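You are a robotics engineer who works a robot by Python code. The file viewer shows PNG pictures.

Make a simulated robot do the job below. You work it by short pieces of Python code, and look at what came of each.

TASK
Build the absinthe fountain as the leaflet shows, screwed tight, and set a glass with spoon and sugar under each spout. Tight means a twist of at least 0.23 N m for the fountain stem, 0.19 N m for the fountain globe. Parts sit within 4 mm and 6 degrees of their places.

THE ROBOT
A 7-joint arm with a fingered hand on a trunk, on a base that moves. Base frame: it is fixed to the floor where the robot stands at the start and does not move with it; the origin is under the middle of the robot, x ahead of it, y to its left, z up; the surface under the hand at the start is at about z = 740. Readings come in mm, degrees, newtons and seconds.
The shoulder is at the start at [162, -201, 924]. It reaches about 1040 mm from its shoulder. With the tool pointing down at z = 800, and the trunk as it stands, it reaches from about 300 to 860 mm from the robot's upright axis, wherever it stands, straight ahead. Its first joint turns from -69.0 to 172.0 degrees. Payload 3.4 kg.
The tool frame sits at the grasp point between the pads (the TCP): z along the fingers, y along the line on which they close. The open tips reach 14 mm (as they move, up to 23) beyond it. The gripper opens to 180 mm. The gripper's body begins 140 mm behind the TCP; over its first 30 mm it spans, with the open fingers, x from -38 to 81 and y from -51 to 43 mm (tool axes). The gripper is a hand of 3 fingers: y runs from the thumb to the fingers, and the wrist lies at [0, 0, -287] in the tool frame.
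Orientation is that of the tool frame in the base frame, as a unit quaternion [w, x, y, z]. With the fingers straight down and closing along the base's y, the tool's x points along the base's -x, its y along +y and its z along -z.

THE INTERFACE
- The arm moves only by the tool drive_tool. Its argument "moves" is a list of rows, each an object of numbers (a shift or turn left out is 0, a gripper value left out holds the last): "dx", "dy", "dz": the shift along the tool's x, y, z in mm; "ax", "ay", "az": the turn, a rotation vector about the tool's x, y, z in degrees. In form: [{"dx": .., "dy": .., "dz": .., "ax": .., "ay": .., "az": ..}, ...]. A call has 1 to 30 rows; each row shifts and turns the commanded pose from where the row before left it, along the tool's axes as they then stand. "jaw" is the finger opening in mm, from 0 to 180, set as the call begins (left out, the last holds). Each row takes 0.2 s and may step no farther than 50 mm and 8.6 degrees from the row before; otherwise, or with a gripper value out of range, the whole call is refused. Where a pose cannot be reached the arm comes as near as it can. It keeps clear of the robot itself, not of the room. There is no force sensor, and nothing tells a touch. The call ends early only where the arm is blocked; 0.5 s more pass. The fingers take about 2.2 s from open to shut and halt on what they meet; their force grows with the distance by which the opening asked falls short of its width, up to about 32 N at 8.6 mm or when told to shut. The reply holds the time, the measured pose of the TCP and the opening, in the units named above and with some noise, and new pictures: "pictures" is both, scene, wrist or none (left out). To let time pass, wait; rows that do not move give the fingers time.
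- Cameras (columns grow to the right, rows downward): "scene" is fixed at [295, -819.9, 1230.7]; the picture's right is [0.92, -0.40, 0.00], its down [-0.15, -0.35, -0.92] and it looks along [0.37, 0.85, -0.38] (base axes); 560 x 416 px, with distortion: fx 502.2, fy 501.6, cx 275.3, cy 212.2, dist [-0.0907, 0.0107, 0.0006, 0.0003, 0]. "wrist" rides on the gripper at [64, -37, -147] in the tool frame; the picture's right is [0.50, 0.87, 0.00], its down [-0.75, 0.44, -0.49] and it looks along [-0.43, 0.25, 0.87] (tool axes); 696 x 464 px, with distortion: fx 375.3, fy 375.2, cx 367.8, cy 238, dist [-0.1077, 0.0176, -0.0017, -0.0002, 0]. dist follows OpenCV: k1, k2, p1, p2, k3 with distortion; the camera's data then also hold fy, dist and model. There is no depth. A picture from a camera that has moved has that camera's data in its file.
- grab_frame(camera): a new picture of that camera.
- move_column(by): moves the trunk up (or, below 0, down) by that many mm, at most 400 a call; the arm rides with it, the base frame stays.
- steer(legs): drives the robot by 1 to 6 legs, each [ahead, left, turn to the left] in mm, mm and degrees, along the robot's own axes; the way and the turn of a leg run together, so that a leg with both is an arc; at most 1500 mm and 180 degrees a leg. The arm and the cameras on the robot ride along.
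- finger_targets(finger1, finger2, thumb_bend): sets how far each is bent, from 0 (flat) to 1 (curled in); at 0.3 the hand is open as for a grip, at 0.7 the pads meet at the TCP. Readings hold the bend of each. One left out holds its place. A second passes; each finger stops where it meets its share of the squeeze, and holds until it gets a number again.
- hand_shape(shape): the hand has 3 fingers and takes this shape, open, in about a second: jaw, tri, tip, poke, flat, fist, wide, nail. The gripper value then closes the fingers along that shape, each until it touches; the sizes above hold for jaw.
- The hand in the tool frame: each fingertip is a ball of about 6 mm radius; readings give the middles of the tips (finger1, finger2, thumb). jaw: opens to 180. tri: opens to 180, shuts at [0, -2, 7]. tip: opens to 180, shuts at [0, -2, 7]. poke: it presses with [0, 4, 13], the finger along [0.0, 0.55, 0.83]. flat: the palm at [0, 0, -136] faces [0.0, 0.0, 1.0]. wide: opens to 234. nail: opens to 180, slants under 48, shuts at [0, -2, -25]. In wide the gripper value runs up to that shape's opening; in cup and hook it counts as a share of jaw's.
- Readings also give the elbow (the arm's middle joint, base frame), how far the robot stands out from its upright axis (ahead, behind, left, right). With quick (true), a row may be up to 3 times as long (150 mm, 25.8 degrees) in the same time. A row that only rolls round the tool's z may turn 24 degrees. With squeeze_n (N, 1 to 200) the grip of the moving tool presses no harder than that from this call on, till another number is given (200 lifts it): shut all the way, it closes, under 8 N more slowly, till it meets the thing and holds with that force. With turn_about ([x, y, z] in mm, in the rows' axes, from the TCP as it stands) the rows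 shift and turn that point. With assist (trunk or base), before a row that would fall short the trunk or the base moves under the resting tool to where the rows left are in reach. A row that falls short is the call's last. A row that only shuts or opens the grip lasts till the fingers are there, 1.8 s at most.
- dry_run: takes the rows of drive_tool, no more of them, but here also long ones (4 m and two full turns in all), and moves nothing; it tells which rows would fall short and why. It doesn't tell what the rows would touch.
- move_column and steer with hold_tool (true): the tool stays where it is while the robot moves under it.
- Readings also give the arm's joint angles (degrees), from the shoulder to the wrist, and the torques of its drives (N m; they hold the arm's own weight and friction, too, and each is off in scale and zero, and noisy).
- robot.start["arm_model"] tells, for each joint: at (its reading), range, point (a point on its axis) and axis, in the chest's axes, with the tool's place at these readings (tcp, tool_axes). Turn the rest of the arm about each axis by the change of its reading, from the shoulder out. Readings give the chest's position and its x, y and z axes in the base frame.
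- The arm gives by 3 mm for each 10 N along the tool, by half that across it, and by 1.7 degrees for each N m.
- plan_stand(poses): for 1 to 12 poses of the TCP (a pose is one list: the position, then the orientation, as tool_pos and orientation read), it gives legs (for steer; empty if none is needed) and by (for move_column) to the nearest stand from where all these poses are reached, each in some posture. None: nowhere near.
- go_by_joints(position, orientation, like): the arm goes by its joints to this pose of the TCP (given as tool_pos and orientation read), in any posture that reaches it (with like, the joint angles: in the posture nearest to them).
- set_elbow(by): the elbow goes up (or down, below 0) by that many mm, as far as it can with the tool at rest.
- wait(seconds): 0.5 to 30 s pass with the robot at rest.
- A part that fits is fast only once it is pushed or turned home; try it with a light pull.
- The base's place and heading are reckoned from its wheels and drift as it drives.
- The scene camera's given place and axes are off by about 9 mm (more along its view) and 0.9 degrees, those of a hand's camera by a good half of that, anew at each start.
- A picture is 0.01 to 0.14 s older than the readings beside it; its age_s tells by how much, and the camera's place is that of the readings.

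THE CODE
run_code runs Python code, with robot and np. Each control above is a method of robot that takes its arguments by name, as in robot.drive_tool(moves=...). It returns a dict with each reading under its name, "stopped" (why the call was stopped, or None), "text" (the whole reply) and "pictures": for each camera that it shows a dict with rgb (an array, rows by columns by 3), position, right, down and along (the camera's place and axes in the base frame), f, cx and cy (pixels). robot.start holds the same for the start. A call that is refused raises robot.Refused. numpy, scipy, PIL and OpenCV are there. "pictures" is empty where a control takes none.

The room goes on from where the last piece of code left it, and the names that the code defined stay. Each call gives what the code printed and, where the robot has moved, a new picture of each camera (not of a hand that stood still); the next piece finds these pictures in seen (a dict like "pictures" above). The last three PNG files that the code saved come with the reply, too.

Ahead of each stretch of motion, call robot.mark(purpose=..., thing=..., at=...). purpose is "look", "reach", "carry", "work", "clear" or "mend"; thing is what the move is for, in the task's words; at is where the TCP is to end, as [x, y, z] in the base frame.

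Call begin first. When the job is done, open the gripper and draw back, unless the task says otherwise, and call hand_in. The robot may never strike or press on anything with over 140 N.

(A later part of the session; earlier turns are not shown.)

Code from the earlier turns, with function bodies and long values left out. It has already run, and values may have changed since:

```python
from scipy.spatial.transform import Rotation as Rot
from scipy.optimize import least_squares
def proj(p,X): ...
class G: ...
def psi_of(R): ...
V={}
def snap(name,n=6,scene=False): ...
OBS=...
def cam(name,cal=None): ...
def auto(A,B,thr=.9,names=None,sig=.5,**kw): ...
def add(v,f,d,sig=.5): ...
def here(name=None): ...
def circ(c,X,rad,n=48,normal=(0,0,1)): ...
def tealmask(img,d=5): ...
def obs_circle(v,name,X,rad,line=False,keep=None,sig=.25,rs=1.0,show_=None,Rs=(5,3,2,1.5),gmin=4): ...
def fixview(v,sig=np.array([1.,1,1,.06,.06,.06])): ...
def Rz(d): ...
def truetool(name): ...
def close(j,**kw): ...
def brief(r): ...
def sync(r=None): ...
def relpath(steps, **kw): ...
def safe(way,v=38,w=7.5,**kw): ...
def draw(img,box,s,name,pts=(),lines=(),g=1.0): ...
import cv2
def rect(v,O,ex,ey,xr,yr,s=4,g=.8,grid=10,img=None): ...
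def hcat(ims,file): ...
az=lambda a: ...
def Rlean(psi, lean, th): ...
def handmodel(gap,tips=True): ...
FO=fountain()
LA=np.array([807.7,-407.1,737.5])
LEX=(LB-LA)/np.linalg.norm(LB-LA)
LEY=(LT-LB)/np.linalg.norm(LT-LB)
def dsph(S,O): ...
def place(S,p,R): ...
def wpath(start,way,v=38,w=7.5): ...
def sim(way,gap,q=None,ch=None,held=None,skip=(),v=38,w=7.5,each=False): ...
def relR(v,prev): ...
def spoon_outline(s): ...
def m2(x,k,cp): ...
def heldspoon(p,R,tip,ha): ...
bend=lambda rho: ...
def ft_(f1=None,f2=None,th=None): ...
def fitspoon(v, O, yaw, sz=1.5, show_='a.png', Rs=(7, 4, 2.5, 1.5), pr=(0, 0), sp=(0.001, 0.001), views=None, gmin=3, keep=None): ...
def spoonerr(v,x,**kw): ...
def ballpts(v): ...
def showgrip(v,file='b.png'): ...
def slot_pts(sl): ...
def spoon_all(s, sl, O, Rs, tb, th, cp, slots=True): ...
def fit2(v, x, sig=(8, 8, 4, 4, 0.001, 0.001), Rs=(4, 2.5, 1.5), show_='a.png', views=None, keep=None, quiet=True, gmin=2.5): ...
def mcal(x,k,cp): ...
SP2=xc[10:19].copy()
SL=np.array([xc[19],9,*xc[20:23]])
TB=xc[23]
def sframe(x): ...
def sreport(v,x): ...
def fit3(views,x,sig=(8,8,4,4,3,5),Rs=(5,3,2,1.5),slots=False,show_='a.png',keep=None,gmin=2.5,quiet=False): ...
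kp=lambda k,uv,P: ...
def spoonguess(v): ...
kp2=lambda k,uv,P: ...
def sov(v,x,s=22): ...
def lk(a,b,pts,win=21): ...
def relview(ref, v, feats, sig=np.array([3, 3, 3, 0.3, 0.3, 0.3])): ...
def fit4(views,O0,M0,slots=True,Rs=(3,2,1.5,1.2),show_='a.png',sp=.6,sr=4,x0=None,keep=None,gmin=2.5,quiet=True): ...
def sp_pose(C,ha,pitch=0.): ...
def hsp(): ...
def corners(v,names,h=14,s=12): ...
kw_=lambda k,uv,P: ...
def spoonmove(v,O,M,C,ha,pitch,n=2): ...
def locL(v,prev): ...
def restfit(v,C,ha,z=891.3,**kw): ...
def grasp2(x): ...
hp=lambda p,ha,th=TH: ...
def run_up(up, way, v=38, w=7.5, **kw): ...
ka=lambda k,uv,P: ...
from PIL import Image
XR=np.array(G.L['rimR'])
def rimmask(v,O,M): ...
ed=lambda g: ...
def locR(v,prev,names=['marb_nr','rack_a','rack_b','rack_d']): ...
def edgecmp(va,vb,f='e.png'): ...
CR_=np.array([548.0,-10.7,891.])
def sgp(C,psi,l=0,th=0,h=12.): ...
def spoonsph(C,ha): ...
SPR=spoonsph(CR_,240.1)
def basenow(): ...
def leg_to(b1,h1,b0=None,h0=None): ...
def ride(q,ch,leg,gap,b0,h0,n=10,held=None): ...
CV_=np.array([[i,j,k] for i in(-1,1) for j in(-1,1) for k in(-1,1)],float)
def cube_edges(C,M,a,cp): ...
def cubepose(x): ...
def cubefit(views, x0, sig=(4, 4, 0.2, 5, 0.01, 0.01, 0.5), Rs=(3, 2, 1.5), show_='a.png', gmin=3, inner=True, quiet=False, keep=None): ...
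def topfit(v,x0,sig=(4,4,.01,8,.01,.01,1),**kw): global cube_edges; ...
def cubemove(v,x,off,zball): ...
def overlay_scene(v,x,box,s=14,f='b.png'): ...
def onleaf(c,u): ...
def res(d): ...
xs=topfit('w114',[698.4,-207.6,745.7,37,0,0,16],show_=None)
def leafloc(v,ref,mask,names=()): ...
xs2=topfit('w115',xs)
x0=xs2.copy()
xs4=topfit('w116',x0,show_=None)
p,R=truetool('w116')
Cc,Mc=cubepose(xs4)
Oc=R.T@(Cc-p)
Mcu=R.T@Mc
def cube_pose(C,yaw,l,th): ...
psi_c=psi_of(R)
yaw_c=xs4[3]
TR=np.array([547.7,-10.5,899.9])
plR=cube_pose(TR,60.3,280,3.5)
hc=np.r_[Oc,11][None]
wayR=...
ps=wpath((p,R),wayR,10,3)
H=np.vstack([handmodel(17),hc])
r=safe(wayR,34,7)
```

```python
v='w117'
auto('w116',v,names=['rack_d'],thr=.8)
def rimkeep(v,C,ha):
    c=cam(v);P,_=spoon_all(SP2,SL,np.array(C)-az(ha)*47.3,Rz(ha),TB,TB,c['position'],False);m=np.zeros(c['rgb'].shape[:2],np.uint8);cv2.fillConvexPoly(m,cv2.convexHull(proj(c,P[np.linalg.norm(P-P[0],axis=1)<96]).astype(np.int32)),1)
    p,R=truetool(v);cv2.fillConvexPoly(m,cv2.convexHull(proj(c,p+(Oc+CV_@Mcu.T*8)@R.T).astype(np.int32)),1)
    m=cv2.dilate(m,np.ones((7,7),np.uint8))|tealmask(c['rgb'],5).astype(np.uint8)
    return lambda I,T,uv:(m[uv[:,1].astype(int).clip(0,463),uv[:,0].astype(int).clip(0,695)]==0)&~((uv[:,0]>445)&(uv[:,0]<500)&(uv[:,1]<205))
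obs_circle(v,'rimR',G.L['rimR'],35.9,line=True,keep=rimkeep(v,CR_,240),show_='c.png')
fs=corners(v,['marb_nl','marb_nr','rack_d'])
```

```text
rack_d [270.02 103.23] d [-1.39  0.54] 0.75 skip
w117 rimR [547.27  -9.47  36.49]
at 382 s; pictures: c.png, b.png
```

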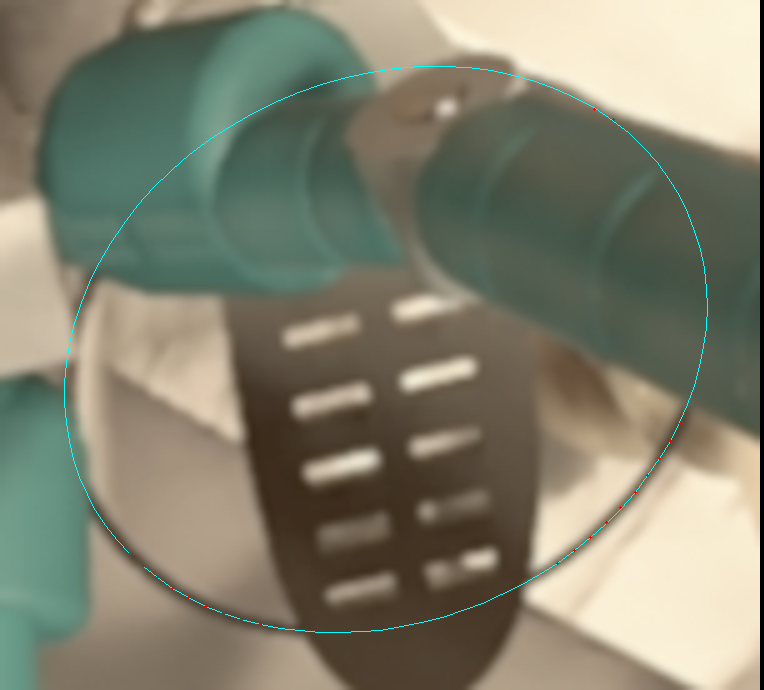

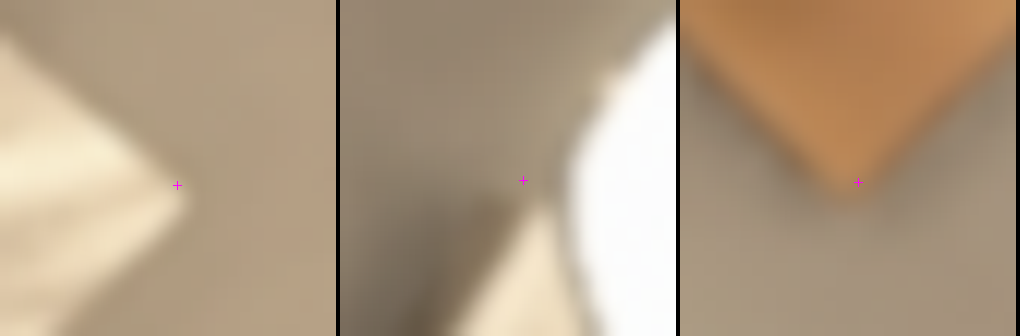

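```python
add(v,fs['marb_nl'],{'marb_nl':(192,198)},.7);add(v,fs['marb_nr'],{'marb_nr':(541,192)},1.);add(v,fs['rack_d'],{'rack_d':(850,208)},.7)
fixview(v);print(truetool(v)[0])
obs_circle(v,'rimR',G.L['rimR'],35.9,line=True,keep=rimkeep(v,CR_,240),show_=None);fixview(v);print(truetool(v)[0])
def spoonfix(v,C,ha,sz=.01,**kw):
    c=cam(v);p,R=truetool(v);m=np.zeros(c['rgb'].shape[:2],np.uint8);cv2.fillConvexPoly(m,cv2.convexHull(proj(c,p+(Oc+CV_@Mcu.T*8)@R.T).astype(np.int32)),1);m=cv2.dilate(m,np.ones((5,5),np.uint8))
    kp=lambda k,uv,P:m[uv[:,1].astype(int).clip(0,463),uv[:,0].astype(int).clip(0,695)]==0
    x=fit3([v],np.r_[np.array(C)-az(ha)*47.3,ha,0,0],sig=(5,5,sz,3,.01,.01),keep=kp,quiet=True,slots=True,Rs=(3,2,1.5),**kw);c=x[:3]+az(x[3])*47.3;print(v,'blade',c.round(2),'yaw %.1f'%x[3]);return c,x[3]
spoonfix(v,CR_,240)
p,R=truetool(v);print('cube',p+R@Oc)
c=cam(v);Image.fromarray(draw(c['rgb'],(440,260,640,464),5,None,lines=[circ(c,s[:3],s[3],normal=s[:3]-c['position']) for s in FO if s[1]<20 and s[2]>900],g=.8)).save('b.png')
hcat([draw(cam(v)['rgb'],(345,170,420,250),8,None,g=.9) for v in ('w116','w117')],'c.png')
```

```text
w117 view fix [-0.4  -0.37  0.32  0.03 -0.02  0.  ] res [-0.1  0.4 -0.7 -0.8 -0.8 -0.5  1.7 -2.3]
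[562.98 -66.21 926.13]
w117 rimR [547.32 -10.34  36.36]
w117 view fix [-0.39 -0.36  0.32  0.03 -0.02  0.  ] res [-0.7 -0.8 -0.8 -0.5  1.7 -2.4 -0.   0.4]
[562.98 -66.2  926.14]
w117 blade [547.99 -10.77 891.  ] yaw 239.7
cube [562.94 -63.93 914.73]
at 382 s; pictures: a.png, b.png, c.png
```

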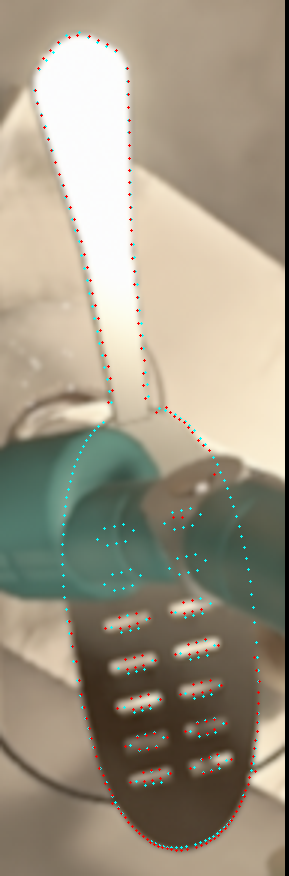

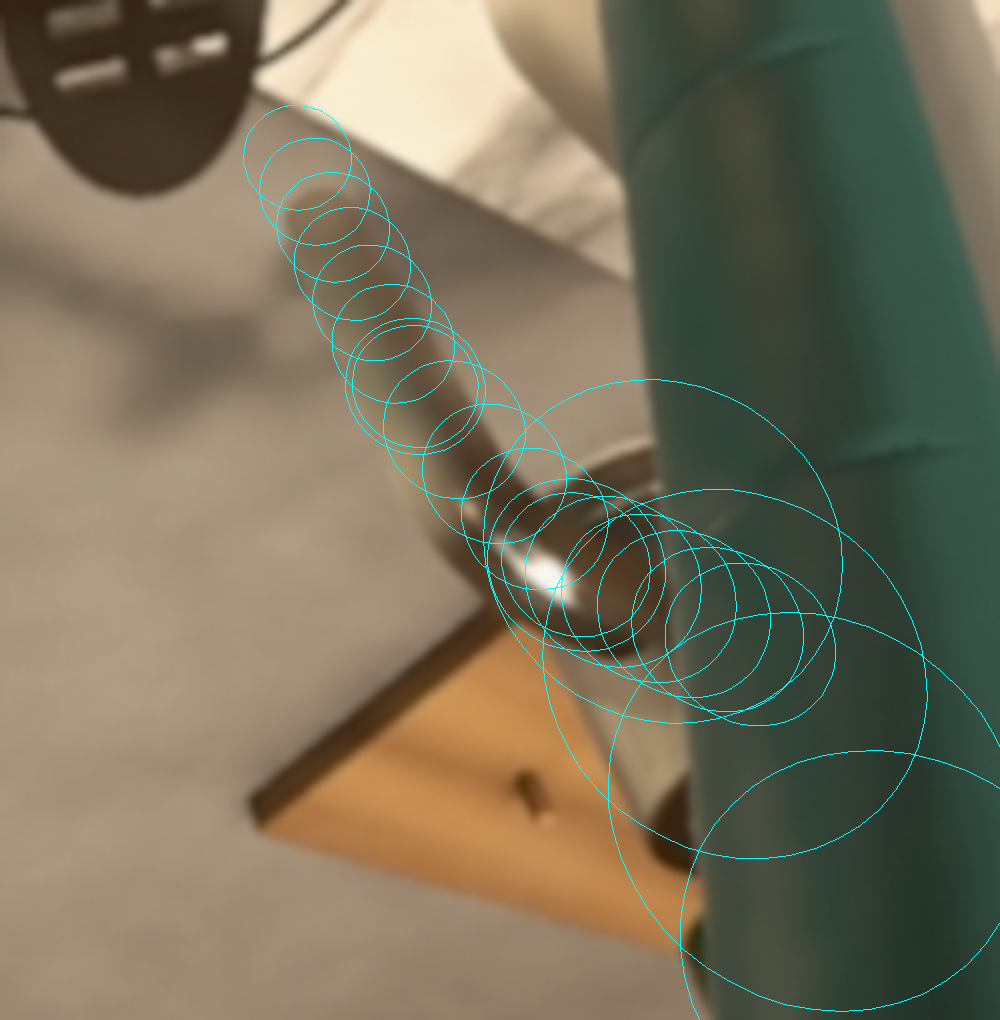

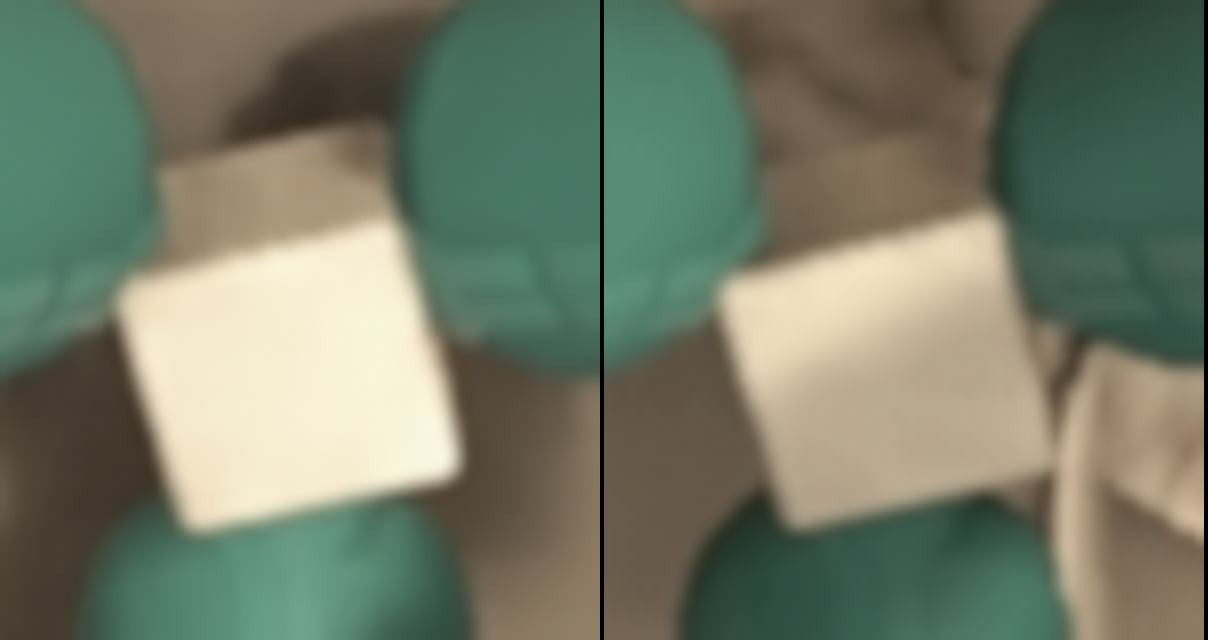

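```python
def inhand(v,Oc,Mcu,show_=None):
    p,R=truetool(v);e=Rot.from_matrix(R@Mcu).as_euler('ZYX',degrees=True)
    x=topfit(v,[*(p+R@Oc),e[0],e[2],e[1],15.8],sig=(2,2,.01,5,.01,.01,.5),show_=show_);C,M=cubepose(x);return R.T@(C-p),R.T@M,x
Oc2,Mc2,xi=inhand('w117',Oc,Mcu)
d=TR+[0,0,5.5]-xi[:3];print(d)
relpath([(d*[.35,.35,.15],1),(d*[.35,.35,.25],1),(d*[.2,.2,.3],1),(d*[.1,.1,.3],1)])
v='w118';snap(v,12,True)
auto('w117',v,names=['rack_d','marb_nl','marb_nr'],thr=.85)
obs_circle(v,'rimR',G.L['rimR'],35.9,line=True,keep=rimkeep(v,CR_,240),show_='c.png');fixview(v);print(truetool(v)[0])
spoonfix(v,CR_,240);Oc2,Mc2,xi=inhand(v,Oc,Mcu)
overlay_scene(v,xi,(190,170,265,235),13)
```

```text
['w117'] cube [562.88 -64.31 914.73  60.39   1.5   -1.75  15.92]
  in tool [-0.33  1.13 11.5 ] balls in cube [[-5.7, 12.3, 4.4], [11.9, -3.4, 5.1], [-10.9, -10.5, 4.5]]
[-15.18  53.81  -9.33]
t 383.4 world [545.76 -11.63 918.71] err [-0.49  0.58  2.73] psi -15.8 roterr [-0.21 -0.19  0.14] gap 17.1 
  q [77.5, 49.7, -108.6, 122.4, 67.1, -67.7, -12.5] tau [17.46, 1.8, 7.6, 2.9, -0.88, 0.11, -0.07] elbow [473.4, -363.7, 1333.4] 
  tips [[12.3, 6.0, 7.2], [-11.2, 7.2, 6.6], [0.1, -13.9, 6.7]] 
  dF [ 2.12  0.63  0.07 -0.19  0.85  0.07]
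marb_nl [650.54 222.57] d [0.03 0.95] 0.98 
rack_d [201.81  75.12] d [0.13 0.83] 0.90 
w118 rimR [547.9   -9.48  36.28]
w118 view fix [-0.14 -0.82  0.59  0.05  0.    0.01] res [-0.2 -1.1  1.6 -3.2 -0.2  0.4]
[545.47 -12.06 917.7 ]
w118 blade [547.98 -11.   891.  ] yaw 239.7
['w118'] cube [545.5  -10.2  906.3   59.34   1.53  -1.84  15.89]
  in tool [-0.44  1.04 11.5 ] balls in cube [[-5.9, 12.3, 4.4], [12.0, -3.0, 5.1], [-10.8, -10.5, 4.5]]
at 383 s; pictures: scene, wrist, c.png, a.png, b.png
```

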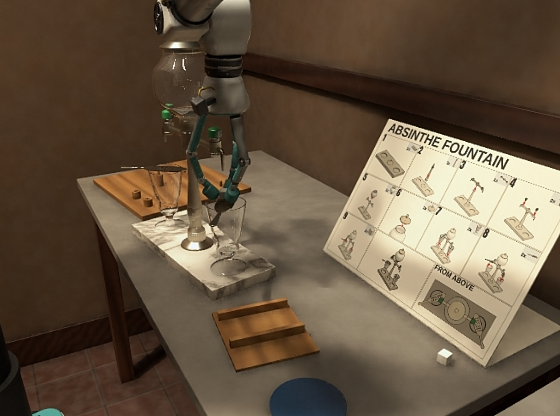

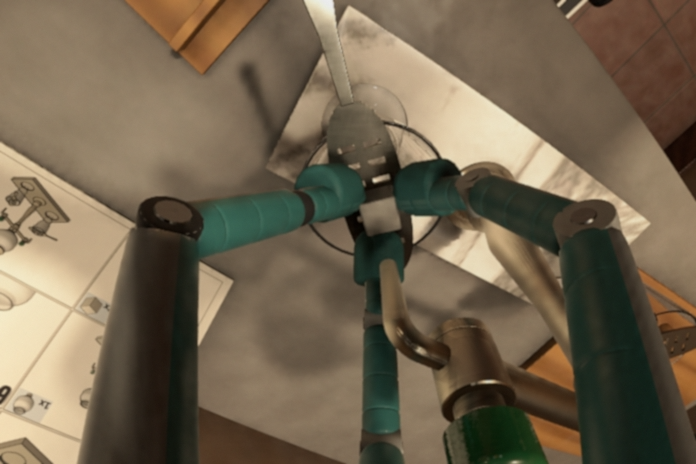

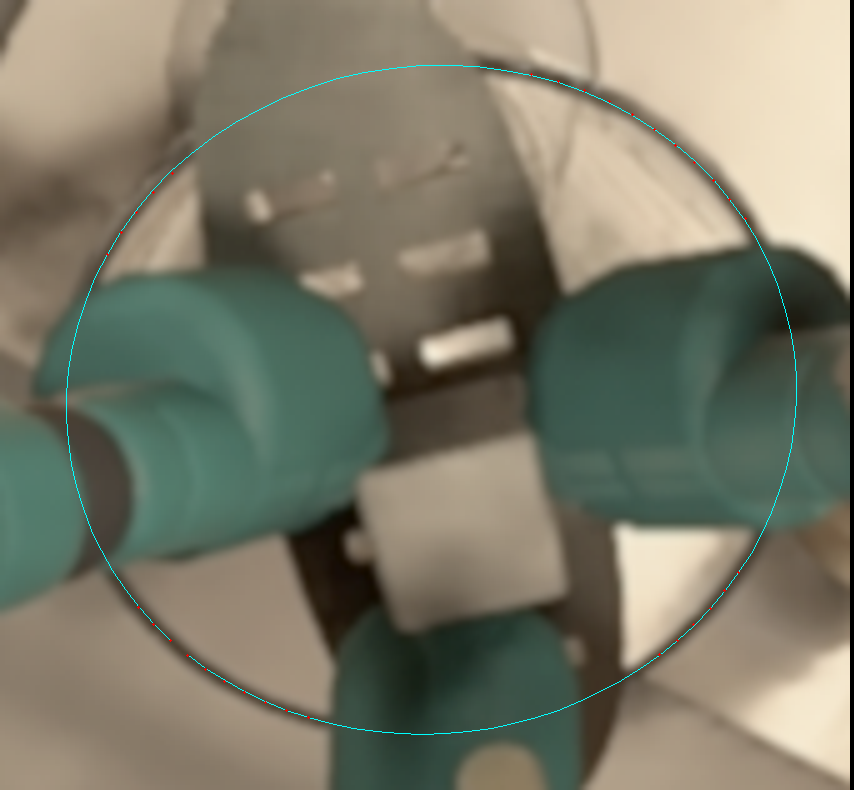

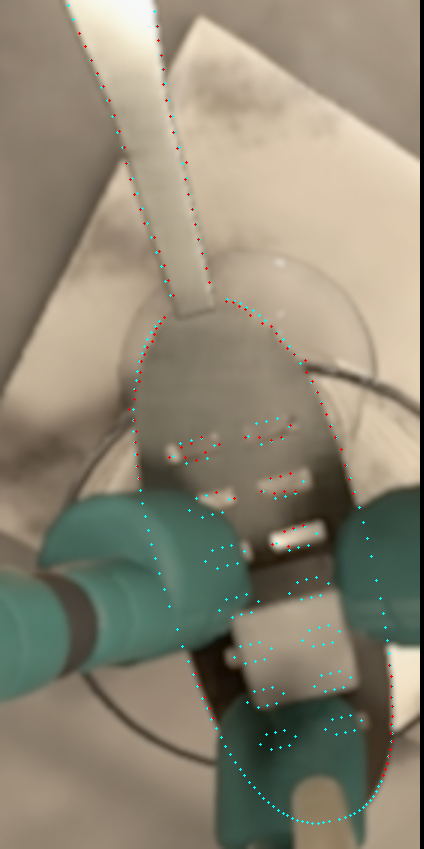

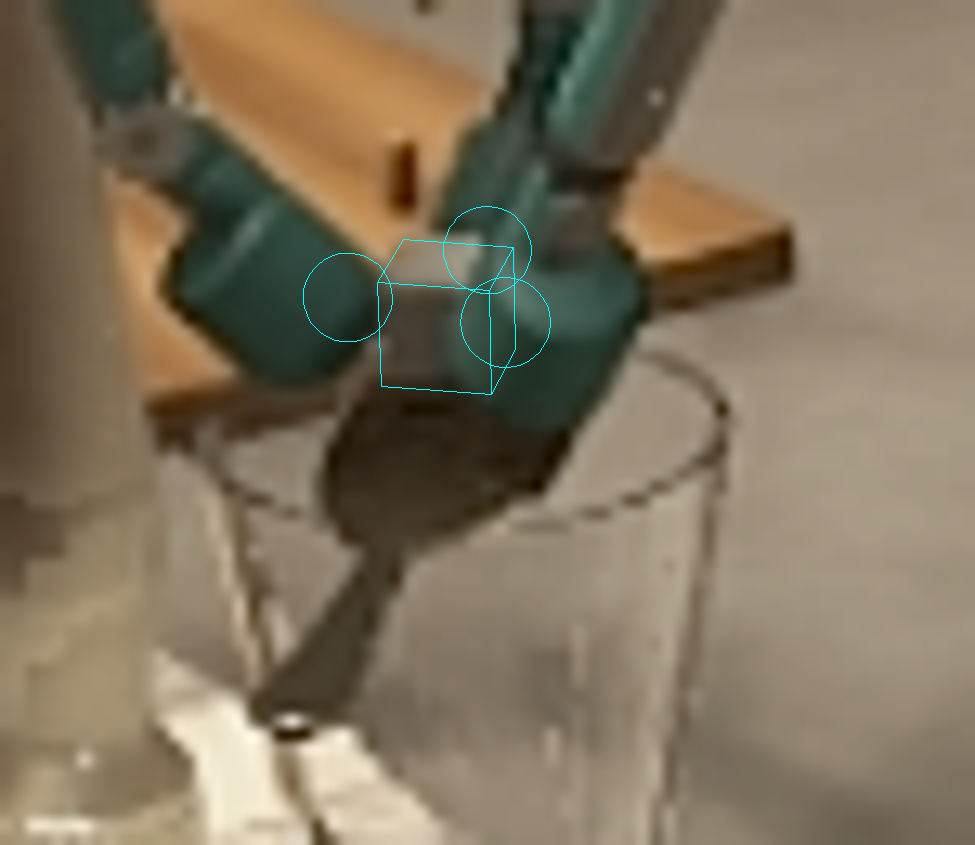

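```python
relpath([([2.4,-0.4,-2.5],1),([0,0,-2.8],1)])
def locC(v,prev,names,rim,C,ha,box):
    snap(v,12,True);auto(prev,v,names=names,thr=.85)
    obs_circle(v,rim,G.L[rim],35.9,line=True,keep=rimkeep(v,C,ha),show_=None);fixview(v);print('tool',truetool(v)[0])
    cs,_=spoonfix(v,C,ha,show_='c.png');o,m,xi=inhand(v,Oc,Mcu,show_='a.png')
    c=cam('s_'+v);Cq,M=cubepose(xi);L=[proj(c,[Cq+M@(m+t*np.eye(3)[ax])*15.3/2 for t in(-1,1)]) for ax,m,*_ in cube_edges(Cq,M,15.3,c['position'])]
    h,_=spoon_outline(SP2);h=np.vstack([h,(h*[1,-1])[::-1]]);L+=[circ(c,G.L[rim],35.9),proj(c,np.array(C)-az(ha)*47.3+np.c_[h,np.full(len(h),1.)]@Rz(ha).T)]
    hcat([draw(c['rgb'],box,12,None,g=.6),draw(c['rgb'],box,12,None,lines=L,g=.6)],'b.png');return xi
xi=locC('w119','w118',['rack_d','marb_nl'],'rimR',CR_,239.8,(198,175,258,230))
```

```text
t 384.7 world [549.87 -13.81 911.68] err [ 1.21 -1.2   1.  ] psi -15.9 roterr [-0.21 -0.17  0.09] gap 16.3 
  q [76.9, 49.5, -108.7, 121.5, 66.8, -67.2, -13.0] tau [17.28, 1.59, 7.63, 2.06, -0.75, -0.02, -0.09] elbow [468.9, -361.4, 1331.5] 
  tips [[11.5, 7.5, 6.3], [-11.8, 6.1, 7.0], [0.1, -13.9, 6.7]] 
  dF [-2.47 -1.15  1.15  0.44 -0.78 -0.07]
marb_nl [656.45 224.38] d [-2.21  0.38] 0.98 
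rack_d [201.17  74.27] d [-3.07  1.04] 0.99 
w119 rimR [549.42 -11.66  36.03]
w119 view fix [ 2.39 -0.4   0.22  0.04  0.02  0.01] res [-0.1 -0.8  1.2 -3.7 -0.1  0.4]
tool [547.87 -12.32 911.35]
w119 blade [547.96 -10.98 891.  ] yaw 239.8
['w119'] cube [548.26 -10.27 899.95  59.62   1.55  -1.84  15.76]
  in tool [-0.84  1.14 11.51] balls in cube [[-4.6, 13.1, 5.3], [11.3, -4.1, 4.7], [-11.2, -10.3, 4.5]]
at 385 s; pictures: scene, wrist, c.png, a.png, b.png
```

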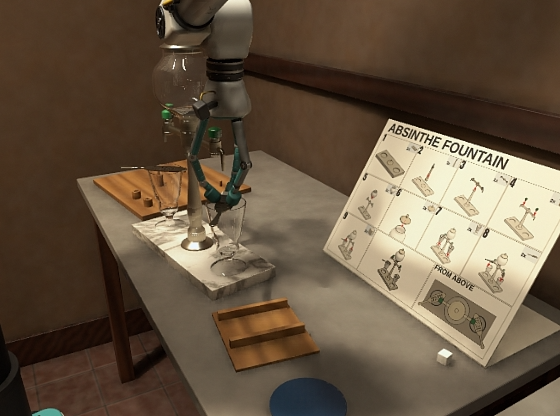

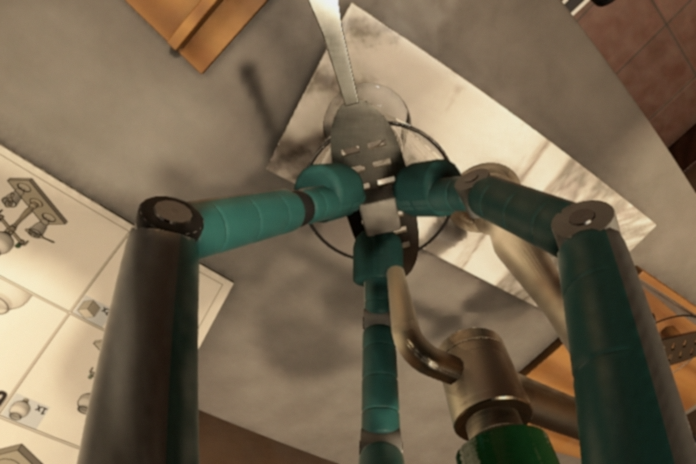

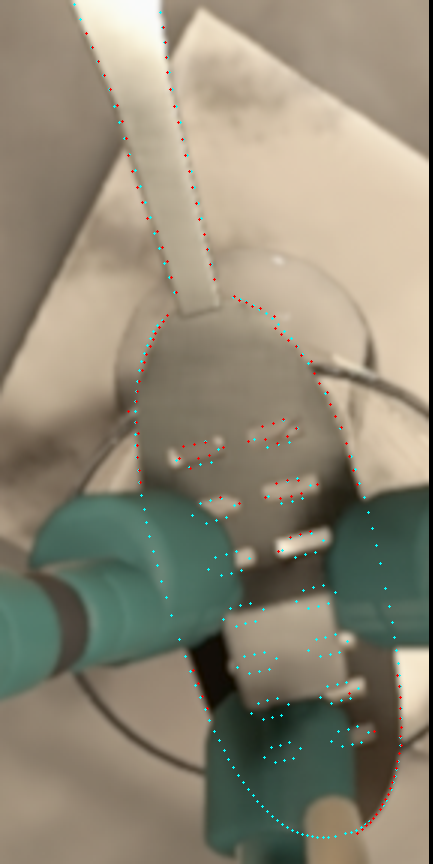

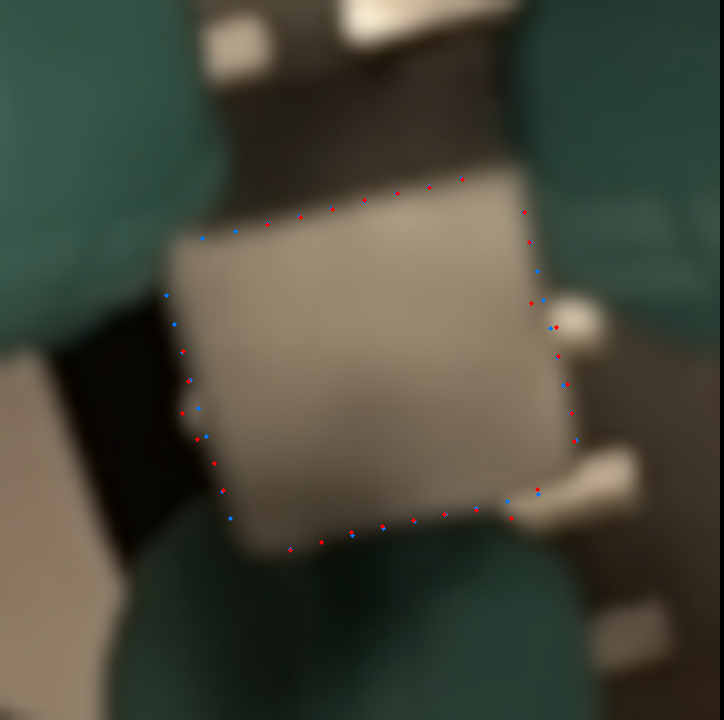

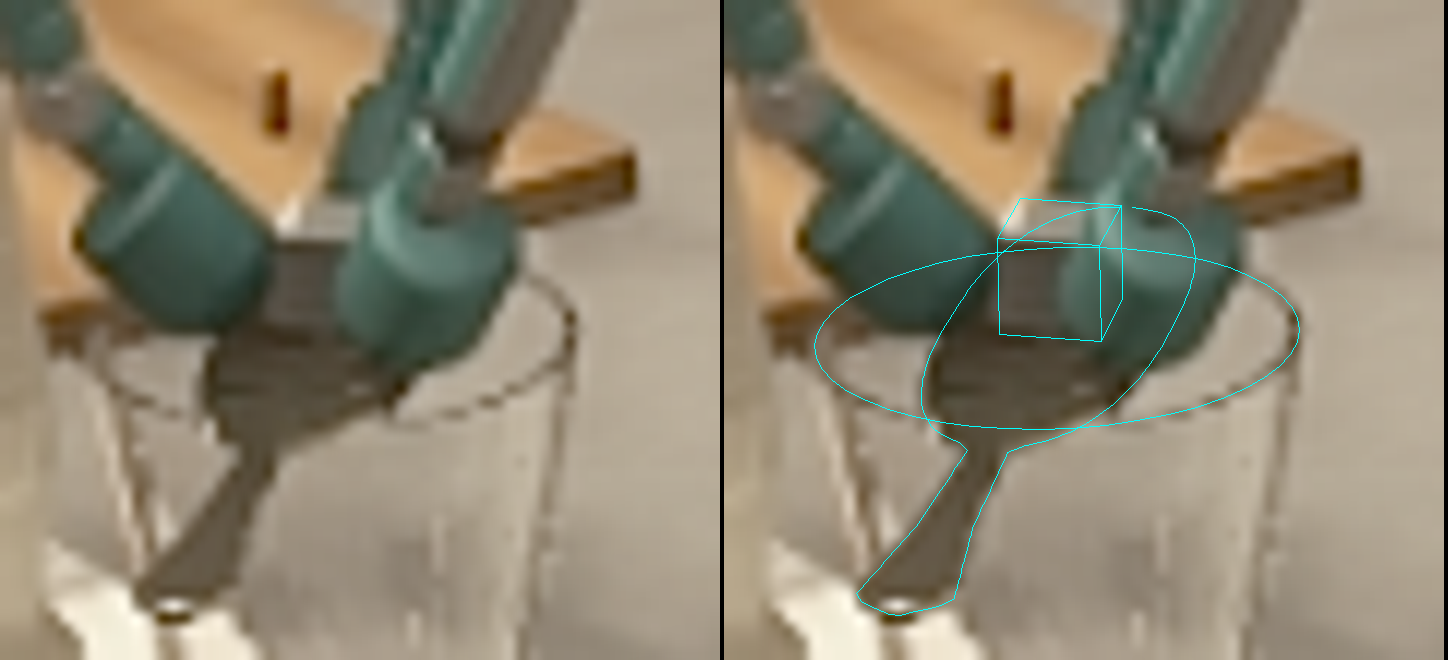

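```python
relpath([([0,0,-0.7],1)])
robot.mark(purpose='clear',thing='sugar cube',at=[573,-112,935])
r=close(29);brief(r)
v='w120';snap(v,12,True);auto('w119',v,names=['rack_d','marb_nl'],thr=.85)
obs_circle(v,'rimR',G.L['rimR'],35.9,line=True,keep=rimkeep(v,CR_,240),show_=None);fixview(v);print('tool',truetool(v)[0])
spoonfix(v,CR_,239.8,show_='c.png')
xR=topfit(v,[548.2,-10.3,899.6,59.6,0,0,15.8])
Image.fromarray(draw(cam('s_'+v)['rgb'],(195,172,262,232),13,None,g=.6)).save('b.png')
```

```text
t 385.2 world [547.57 -12.   910.88] err [-1.08  0.61  0.9 ] psi -15.9 roterr [-0.24 -0.06  0.09] gap 16.3 
  q [76.9, 49.4, -108.7, 121.4, 66.8, -67.2, -12.9] tau [17.22, 1.1, 7.69, 2.59, -0.65, 0.04, 0.03] elbow [468.9, -361.4, 1331.5] 
  tips [[11.5, 7.5, 6.3], [-11.8, 6.1, 7.0], [0.1, -13.9, 6.7]] 
  dF [ 1.23 -0.82 -0.52  0.19  0.22  0.13]
t 386.4 q7 -12.9 tau7 -0.04 gap 29.3 rad [20.5 20.2 20.3] lat [-0.9  0.4 -0.4] tipz [7.  6.8 8.2] pos [551.2, -11.9, 911.2] 
marb_nl [657.04 224.61] d [-0.92 -0.18] 0.99 
rack_d [199.42  74.03] d [0.16 0.25] 0.98 
w120 rimR [547.52 -10.74  35.78]
w120 view fix [ 0.39  0.29 -0.51  0.03  0.01  0.01] res [ 0.1 -0.6  0.4 -3.8 -0.1  0.5]
tool [547.88 -11.25 909.44]
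w120 blade [548.04 -10.77 891.  ] yaw 239.7
['w120'] cube [548.4   -9.91 899.6   58.26   0.     0.    15.74]
  in tool [-0.8   0.51  9.9 ] balls in cube [[-8.1, 19.3, 3.3], [18.5, -4.8, 3.8], [-14.4, -15.1, 0.4]]
at 386 s; pictures: scene, wrist, c.png, a.png, b.png
```

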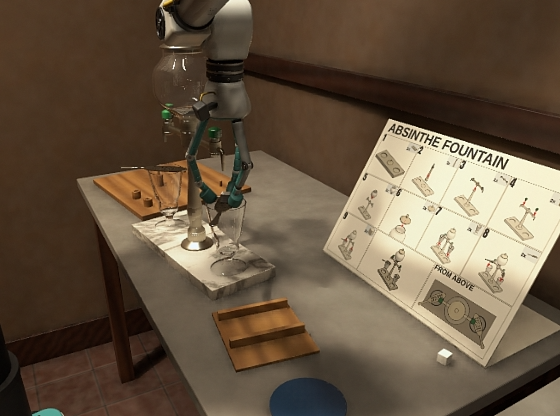

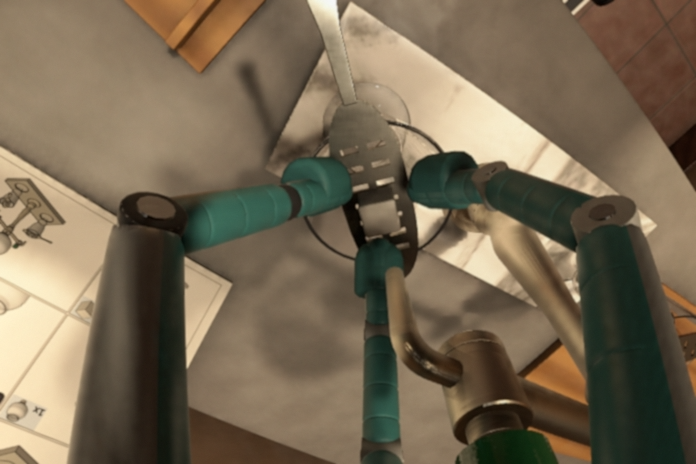

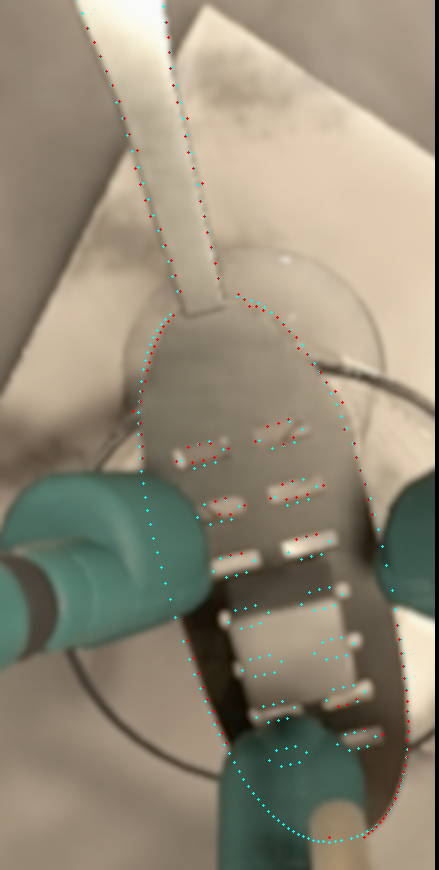

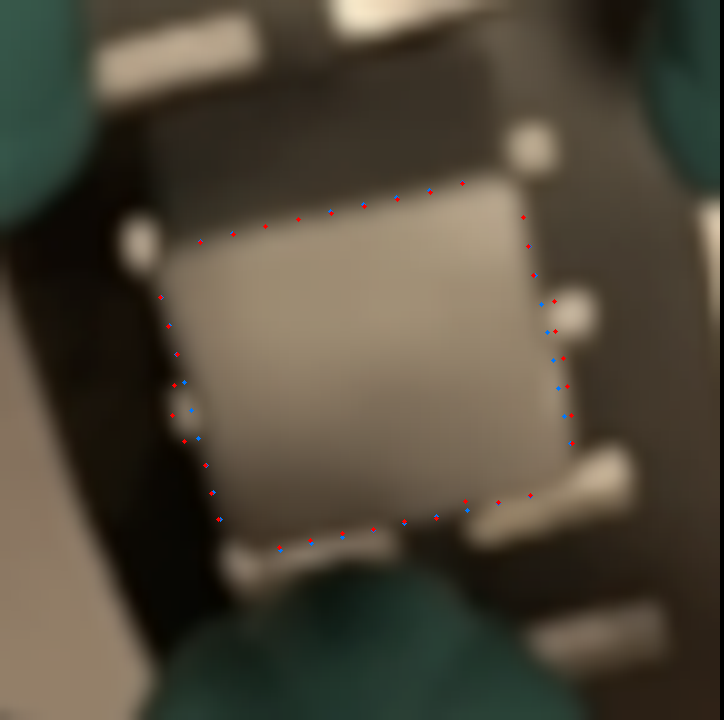

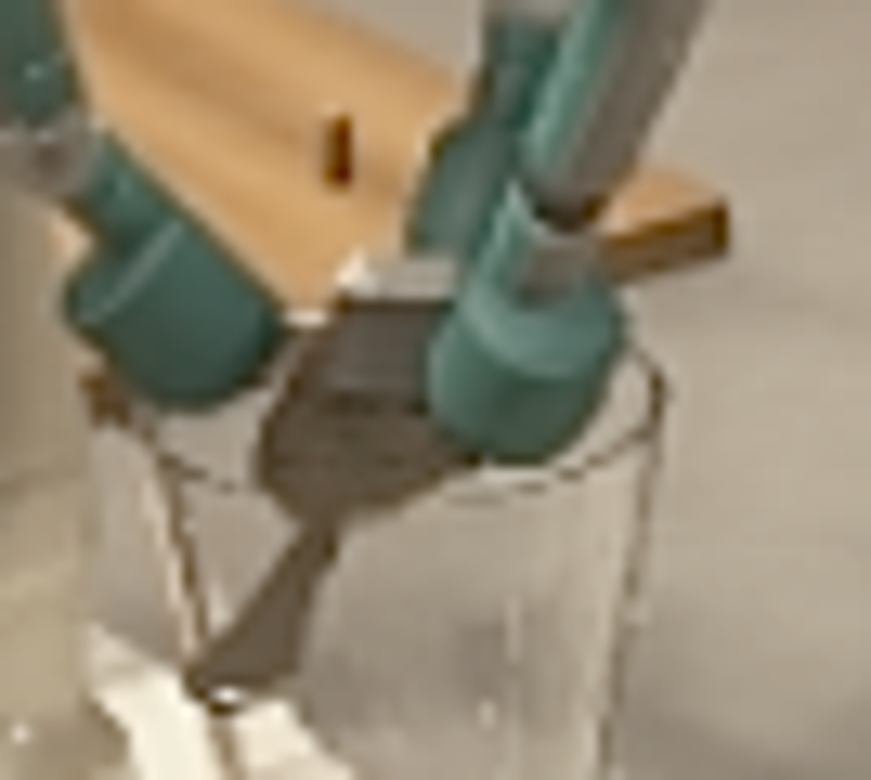

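```python
def cubesph(C,yaw): 
    g=np.array([[i,j,k] for i in(-1,0,1) for j in(-1,0,1) for k in(-1,0,1)],float)*6.3;return np.c_[np.array(C)+g@Rz(yaw).T,np.full(27,2.)]
CUR=cubesph(xR[:3],xR[3]);SPR=spoonsph(CR_,239.8)
sync();p0,R0=here();print(p0,truetool('w120')[0],G.p)
p0=truetool('w120')[0]
S2=np.array([758.5,-370.8,738.2]);pkL=sgp(S2,84.5,74,3)
o=az(284.4)
ups=[[0,0,8],o*1+[0,0,19],o*9+[0,0,25]]
wayB=[(p0+o*50+[0,0,26],R0),(p0+o*105+[0,0,24],Rlean(-13,280,3)),([680,-270,895],Rlean(42,0,0)),([752,-362,815],Rlean(79,74,2.5)),(pkL[0]+[0,0,23],pkL[1])]
sim([(p0+u,R0) for u in ups]+wayB,30,each=True)
ps=wpath((p0,R0),[(p0+u,R0) for u in ups]+wayB[:2],4,3);H=handmodel(30)
print([(round(float(dsph(place(H,a,b),CUR)),1),round(float(dsph(place(H,a,b),FO)),1)) for a,b in ps[:20]])
```

```text
[548.23 -11.46 908.88] [547.88 -11.25 909.44] [550.81 -10.62 910.04]
[549. -15. 932.] [ 62.  11. 999. 248.  25. 914.  22.   0.] [  79.   50. -108.  122.   70.  -69.  -14.] 7
[559. -53. 935.] [ 98.  21. 999. 244.  31. 918.  21.   0.] [  80.   55. -108.  123.   70.  -68.  -18.] 8
[568. -94. 935.] [133.  56. 999. 239.  45. 917.  21.   0.] [  80.   60. -109.  123.   71.  -68.  -22.] 10
[ 579. -126.  932.] [162.  86. 999. 230.  68. 915.  23.   0.] [  80.   63. -109.  121.   72.  -67.  -22.] 11
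[ 593. -153.  929.] [186. 104. 999. 218.  87. 912.  25.   0.] [  80.   65. -108.  119.   73.  -67.  -18.] 11
[ 607. -177.  925.] [209. 119. 999. 204. 107. 908.  28.   0.] [  79.   66. -108.  116.   74.  -66.  -14.] 12
[ 623. -199.  920.] [230. 136. 999. 189. 127. 904.  31.   0.] [  79.   67. -107.  113.   75.  -66.  -10.] 13
[ 639. -219.  914.] [250. 156. 999. 174. 145. 898.  35.   0.] [  79.   67. -107.  109.   76.  -65.   -6.] 14
[ 655. -239.  907.] [266. 177. 999. 158. 165. 891.  39.   0.] [  78.   66. -107.  105.   77.  -64.   -3.] 14
[ 671. -259.  900.] [282. 202. 999. 144. 187. 884.  41.   0.] [  77.   66. -106.  101.   79.  -64.    1.] 15
[ 687. -279.  891.] [298. 229. 999. 129. 209. 875.  41.   0.] [  77.   65. -106.   96.   80.  -63.    5.] 16
[ 704. -301.  879.] [316. 256. 999. 113. 234. 863.  41.   0.] [  75.   63. -106.   90.   82.  -62.    8.] 18
[ 721. -323.  864.] [334. 271. 999.  95. 262. 847.  41.   0.] [  74.   61. -106.   82.   84.  -61.   11.] 19
[ 737. -343.  845.] [349. 286. 999.  76. 276. 828.  42.   0.] [  72.   58. -105.   74.   87.  -59.   13.] 21
[ 749. -358.  822.] [355. 300. 999.  59. 283. 805.  42.   0.] [  69.   54. -105.   65.   89.  -58.   16.] 23
[ 756. -367.  797.] [349. 309. 999.  43. 284. 780.  43.   0.] [  66.   50. -104.   57.   92.  -57.   17.] 25
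[ 759. -370.  780.] [339. 313. 999.  32. 284. 763.  43.   0.] [  64.   47. -104.   52.   93.  -56.   16.] 27
17 rows; arm-F,hand-F,held-F,leaf,glass,zmin,qmargin [ 62.  11. 999.  32.  25. 763.  21.] ikerr 0.0 end q [  64.   47. -104.   52.   93.  -56.   16.] sw 27 end [339. 313. 999.  32. 284. 763.  43.]
[(5.5, 17.8), (6.0, 18.8), (7.3, 19.6), (9.7, 17.2), (12.3, 14.7), (14.6, 12.1), (15.5, 9.5), (15.5, 8.5), (15.5, 8.3), (15.9, 8.7), (16.9, 9.8), (18.3, 11.4), (20.2, 13.4), (22.3, 15.7), (24.4, 18.2), (26.7, 21.1), (28.9, 24.2), (31.4, 27.3), (34.1, 30.5), (37.0, 33.7)]
at 386 s; pictures: none, as the robot has not moved
```

```python
ups=[[0,0,7],o*1+[0,0,15],o*7+[0,0,19]]
wayB=[(p0+o*45+[0,0,20],R0),(p0+o*105+[0,0,21],Rlean(-13,280,3)),([680,-270,895],Rlean(42,0,0)),([752,-362,815],Rlean(79,74,2.5)),(pkL[0]+[0,0,24],pkL[1])]
ps=wpath((p0,R0),[(p0+u,R0) for u in ups]+wayB[:2],4,3);H=handmodel(30)
print([(round(float(dsph(place(H,a,b),CUR)),1),round(float(dsph(place(H,a,b),FO)),1),round(float(dsph(place(H,a,b),SPR)),1)) for a,b in ps[:18]])
ok=min(dsph(place(H,a,b),CUR) for a,b in ps)>4.5 and min(dsph(place(H,a,b),FO) for a,b in ps)>10
if ok:
    robot.mark(purpose='clear',thing='sugar cube',at=wayB[0][0].round().tolist())
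    r=run_up(ups,wayB[:1],30,7)
    snap('w121',10,True)
```

```text
[(5.5, 17.8, 1.8), (6.0, 18.8, 5.7), (7.5, 19.5, 9.9), (9.9, 17.2, 13.9), (11.2, 14.7, 17.2), (11.0, 12.6, 19.5), (10.5, 12.0, 20.7), (10.5, 11.7, 20.9), (11.0, 11.8, 21.1), (12.2, 12.5, 21.3), (13.9, 13.7, 21.3), (16.1, 15.4, 21.4), (18.4, 17.6, 21.4), (20.8, 20.0, 21.4), (23.3, 22.7, 21.5), (25.8, 25.5, 21.6), (28.5, 28.5, 21.7), (31.5, 31.6, 22.1)]
t 387.9 world [557.58 -54.61 928.67] err [-1.49  0.23 -0.77] psi -15.9 roterr [-0.2  -0.03 -0.04] gap 29.0 
  q [79.4, 55.5, -109.1, 123.4, 69.2, -67.1, -18.0] tau [17.88, 1.47, 7.65, 2.53, -0.64, -0.08, -0.1] elbow [451.2, -396.1, 1349.1] 
  tips [[17.4, 11.5, 7.6], [-17.7, 9.7, 6.8], [0.9, -21.0, 6.6]]
at 388 s; pictures: scene, wrist
```

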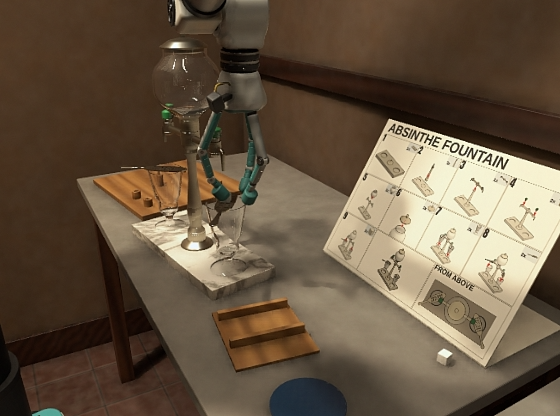

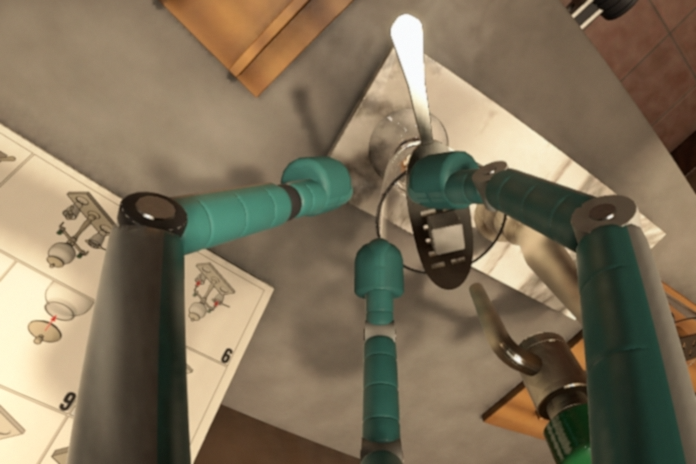

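```python
v='w121';auto('w117',v,names=['rack_d','marb_nl','marb_nr'],thr=.85)
obs_circle(v,'rimR',G.L['rimR'],35.9,line=True,keep=rimkeep(v,CR_,240),show_=None);fixview(v);print('tool',truetool(v)[0])
spoonfix(v,CR_,239.8,show_=None)
xR=topfit(v,[548.2,-10.3,899.6,59.6,0,0,15.8],show_='c.png')
robot.mark(purpose='reach',thing='sugar cube',at=pkL[0].round().tolist())
r=safe(wayB[1:],jaw=36)
v='w122';snap(v,12,True);print(truetool(v)[0])
xs=topfit(v,[758.5,-370.8,745.7,17.7,0,0,16],Rs=(8,5,3,2,1.5))
overlay_scene(v,xs,(405,310,480,375),12)
```

```text
marb_nl [665.87 233.55] d [ 0.14 -0.82] 0.98 
rack_d [256.14  97.5 ] d [ 0.94 -1.22] 0.95 
w121 rimR [546.61 -11.32  36.  ]
w121 view fix [ 0.19  1.09  0.25  0.03 -0.03 -0.  ] res [-0.8 -1.3  0.2 -3.2  0.1  0.8]
tool [558.2  -53.83 929.  ]
w121 blade [547.99 -10.48 891.  ] yaw 239.8
['w121'] cube [548.41  -9.5  899.6   58.95  -0.    -0.    15.88]
  in tool [-2.46 43.22 32.41] balls in cube [[-37.4, -10.6, 22.5], [-13.0, -36.0, 23.4], [-47.6, -45.6, 21.4]]
t 391.6 world [ 755.81 -369.58  784.21] err [-2.79  0.87  3.02] psi 84.6 roterr [0.11 0.03 0.06] gap 36.3 
  q [64.2, 49.0, -102.6, 54.6, 91.4, -55.9, 17.9] tau [20.45, 5.96, 5.59, -0.94, -0.64, -0.03, -0.04] elbow [449.7, -367.5, 1280.8] 
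  tips [[21.2, 12.8, 7.0], [-21.7, 12.4, 7.7], [-0.1, -23.9, 7.0]] 
[ 755.81 -369.58  784.21]
['w122'] cube [ 757.82 -370.73  745.7    17.86   -0.      0.     15.82]
  in tool [ 0.52  2.7  38.48] balls in cube [[15.3, 19.3, 30.2], [5.7, -22.5, 31.6], [-25.1, 6.5, 32.0]]
at 392 s; pictures: scene, wrist, c.png, a.png, b.png
```

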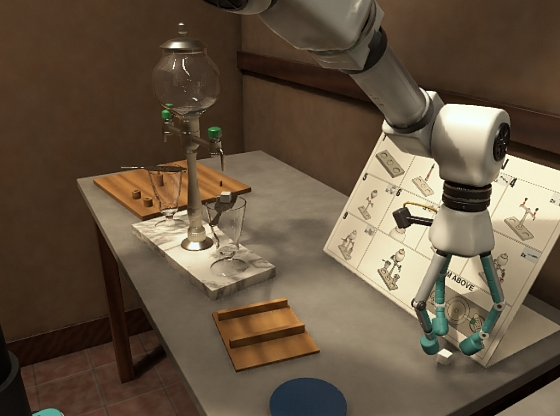

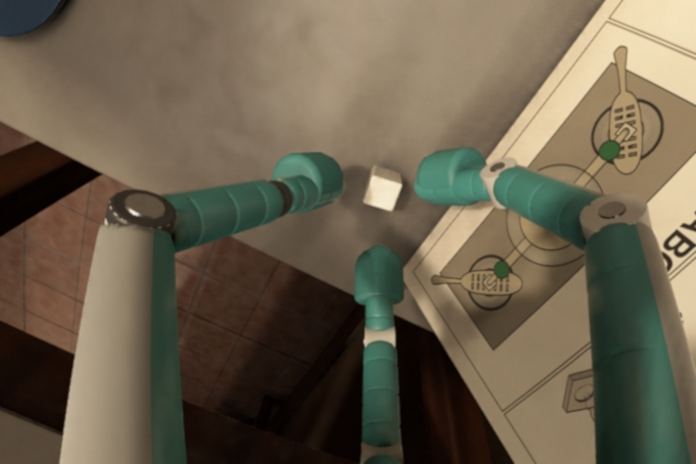

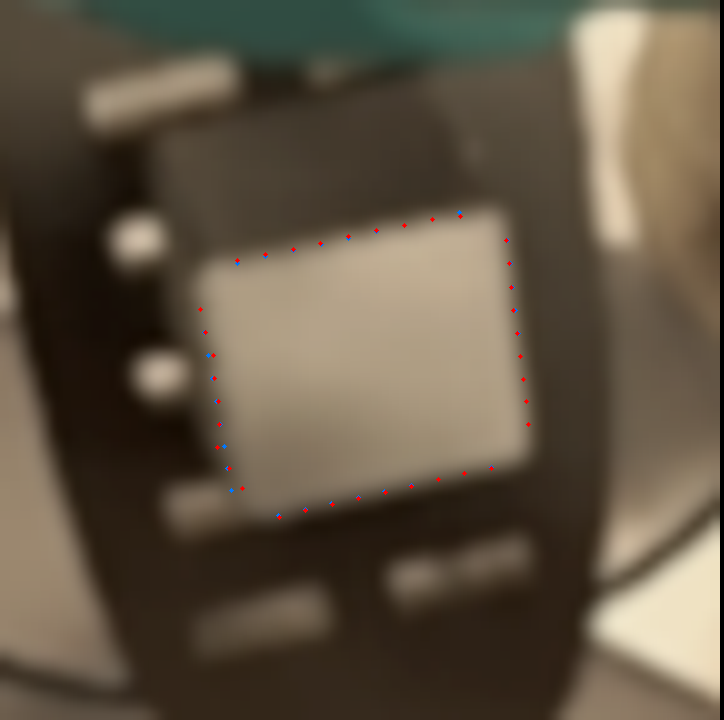

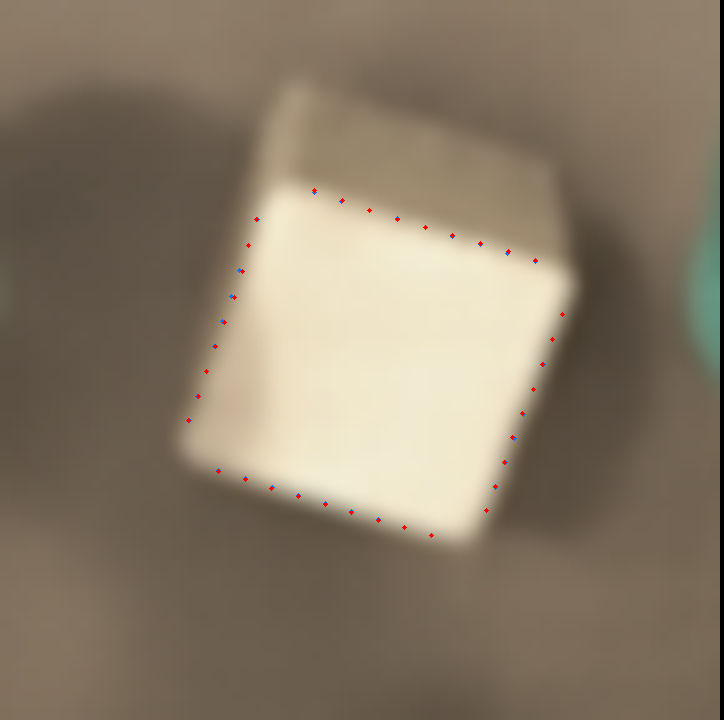

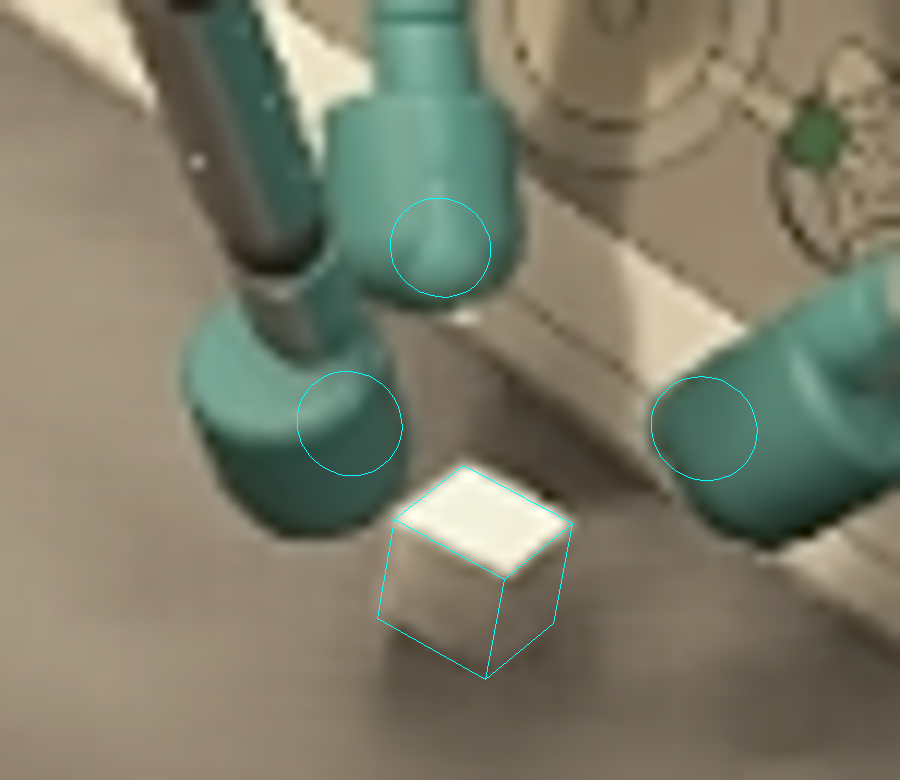

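```python
im=rect('w122',LA+LEX*80,-LEX,LEY,(-80,80),(5,85),s=10,grid=0,g=.8);Image.fromarray(im).save('d.png')
```

```text
at 392 s; pictures: d.png
```

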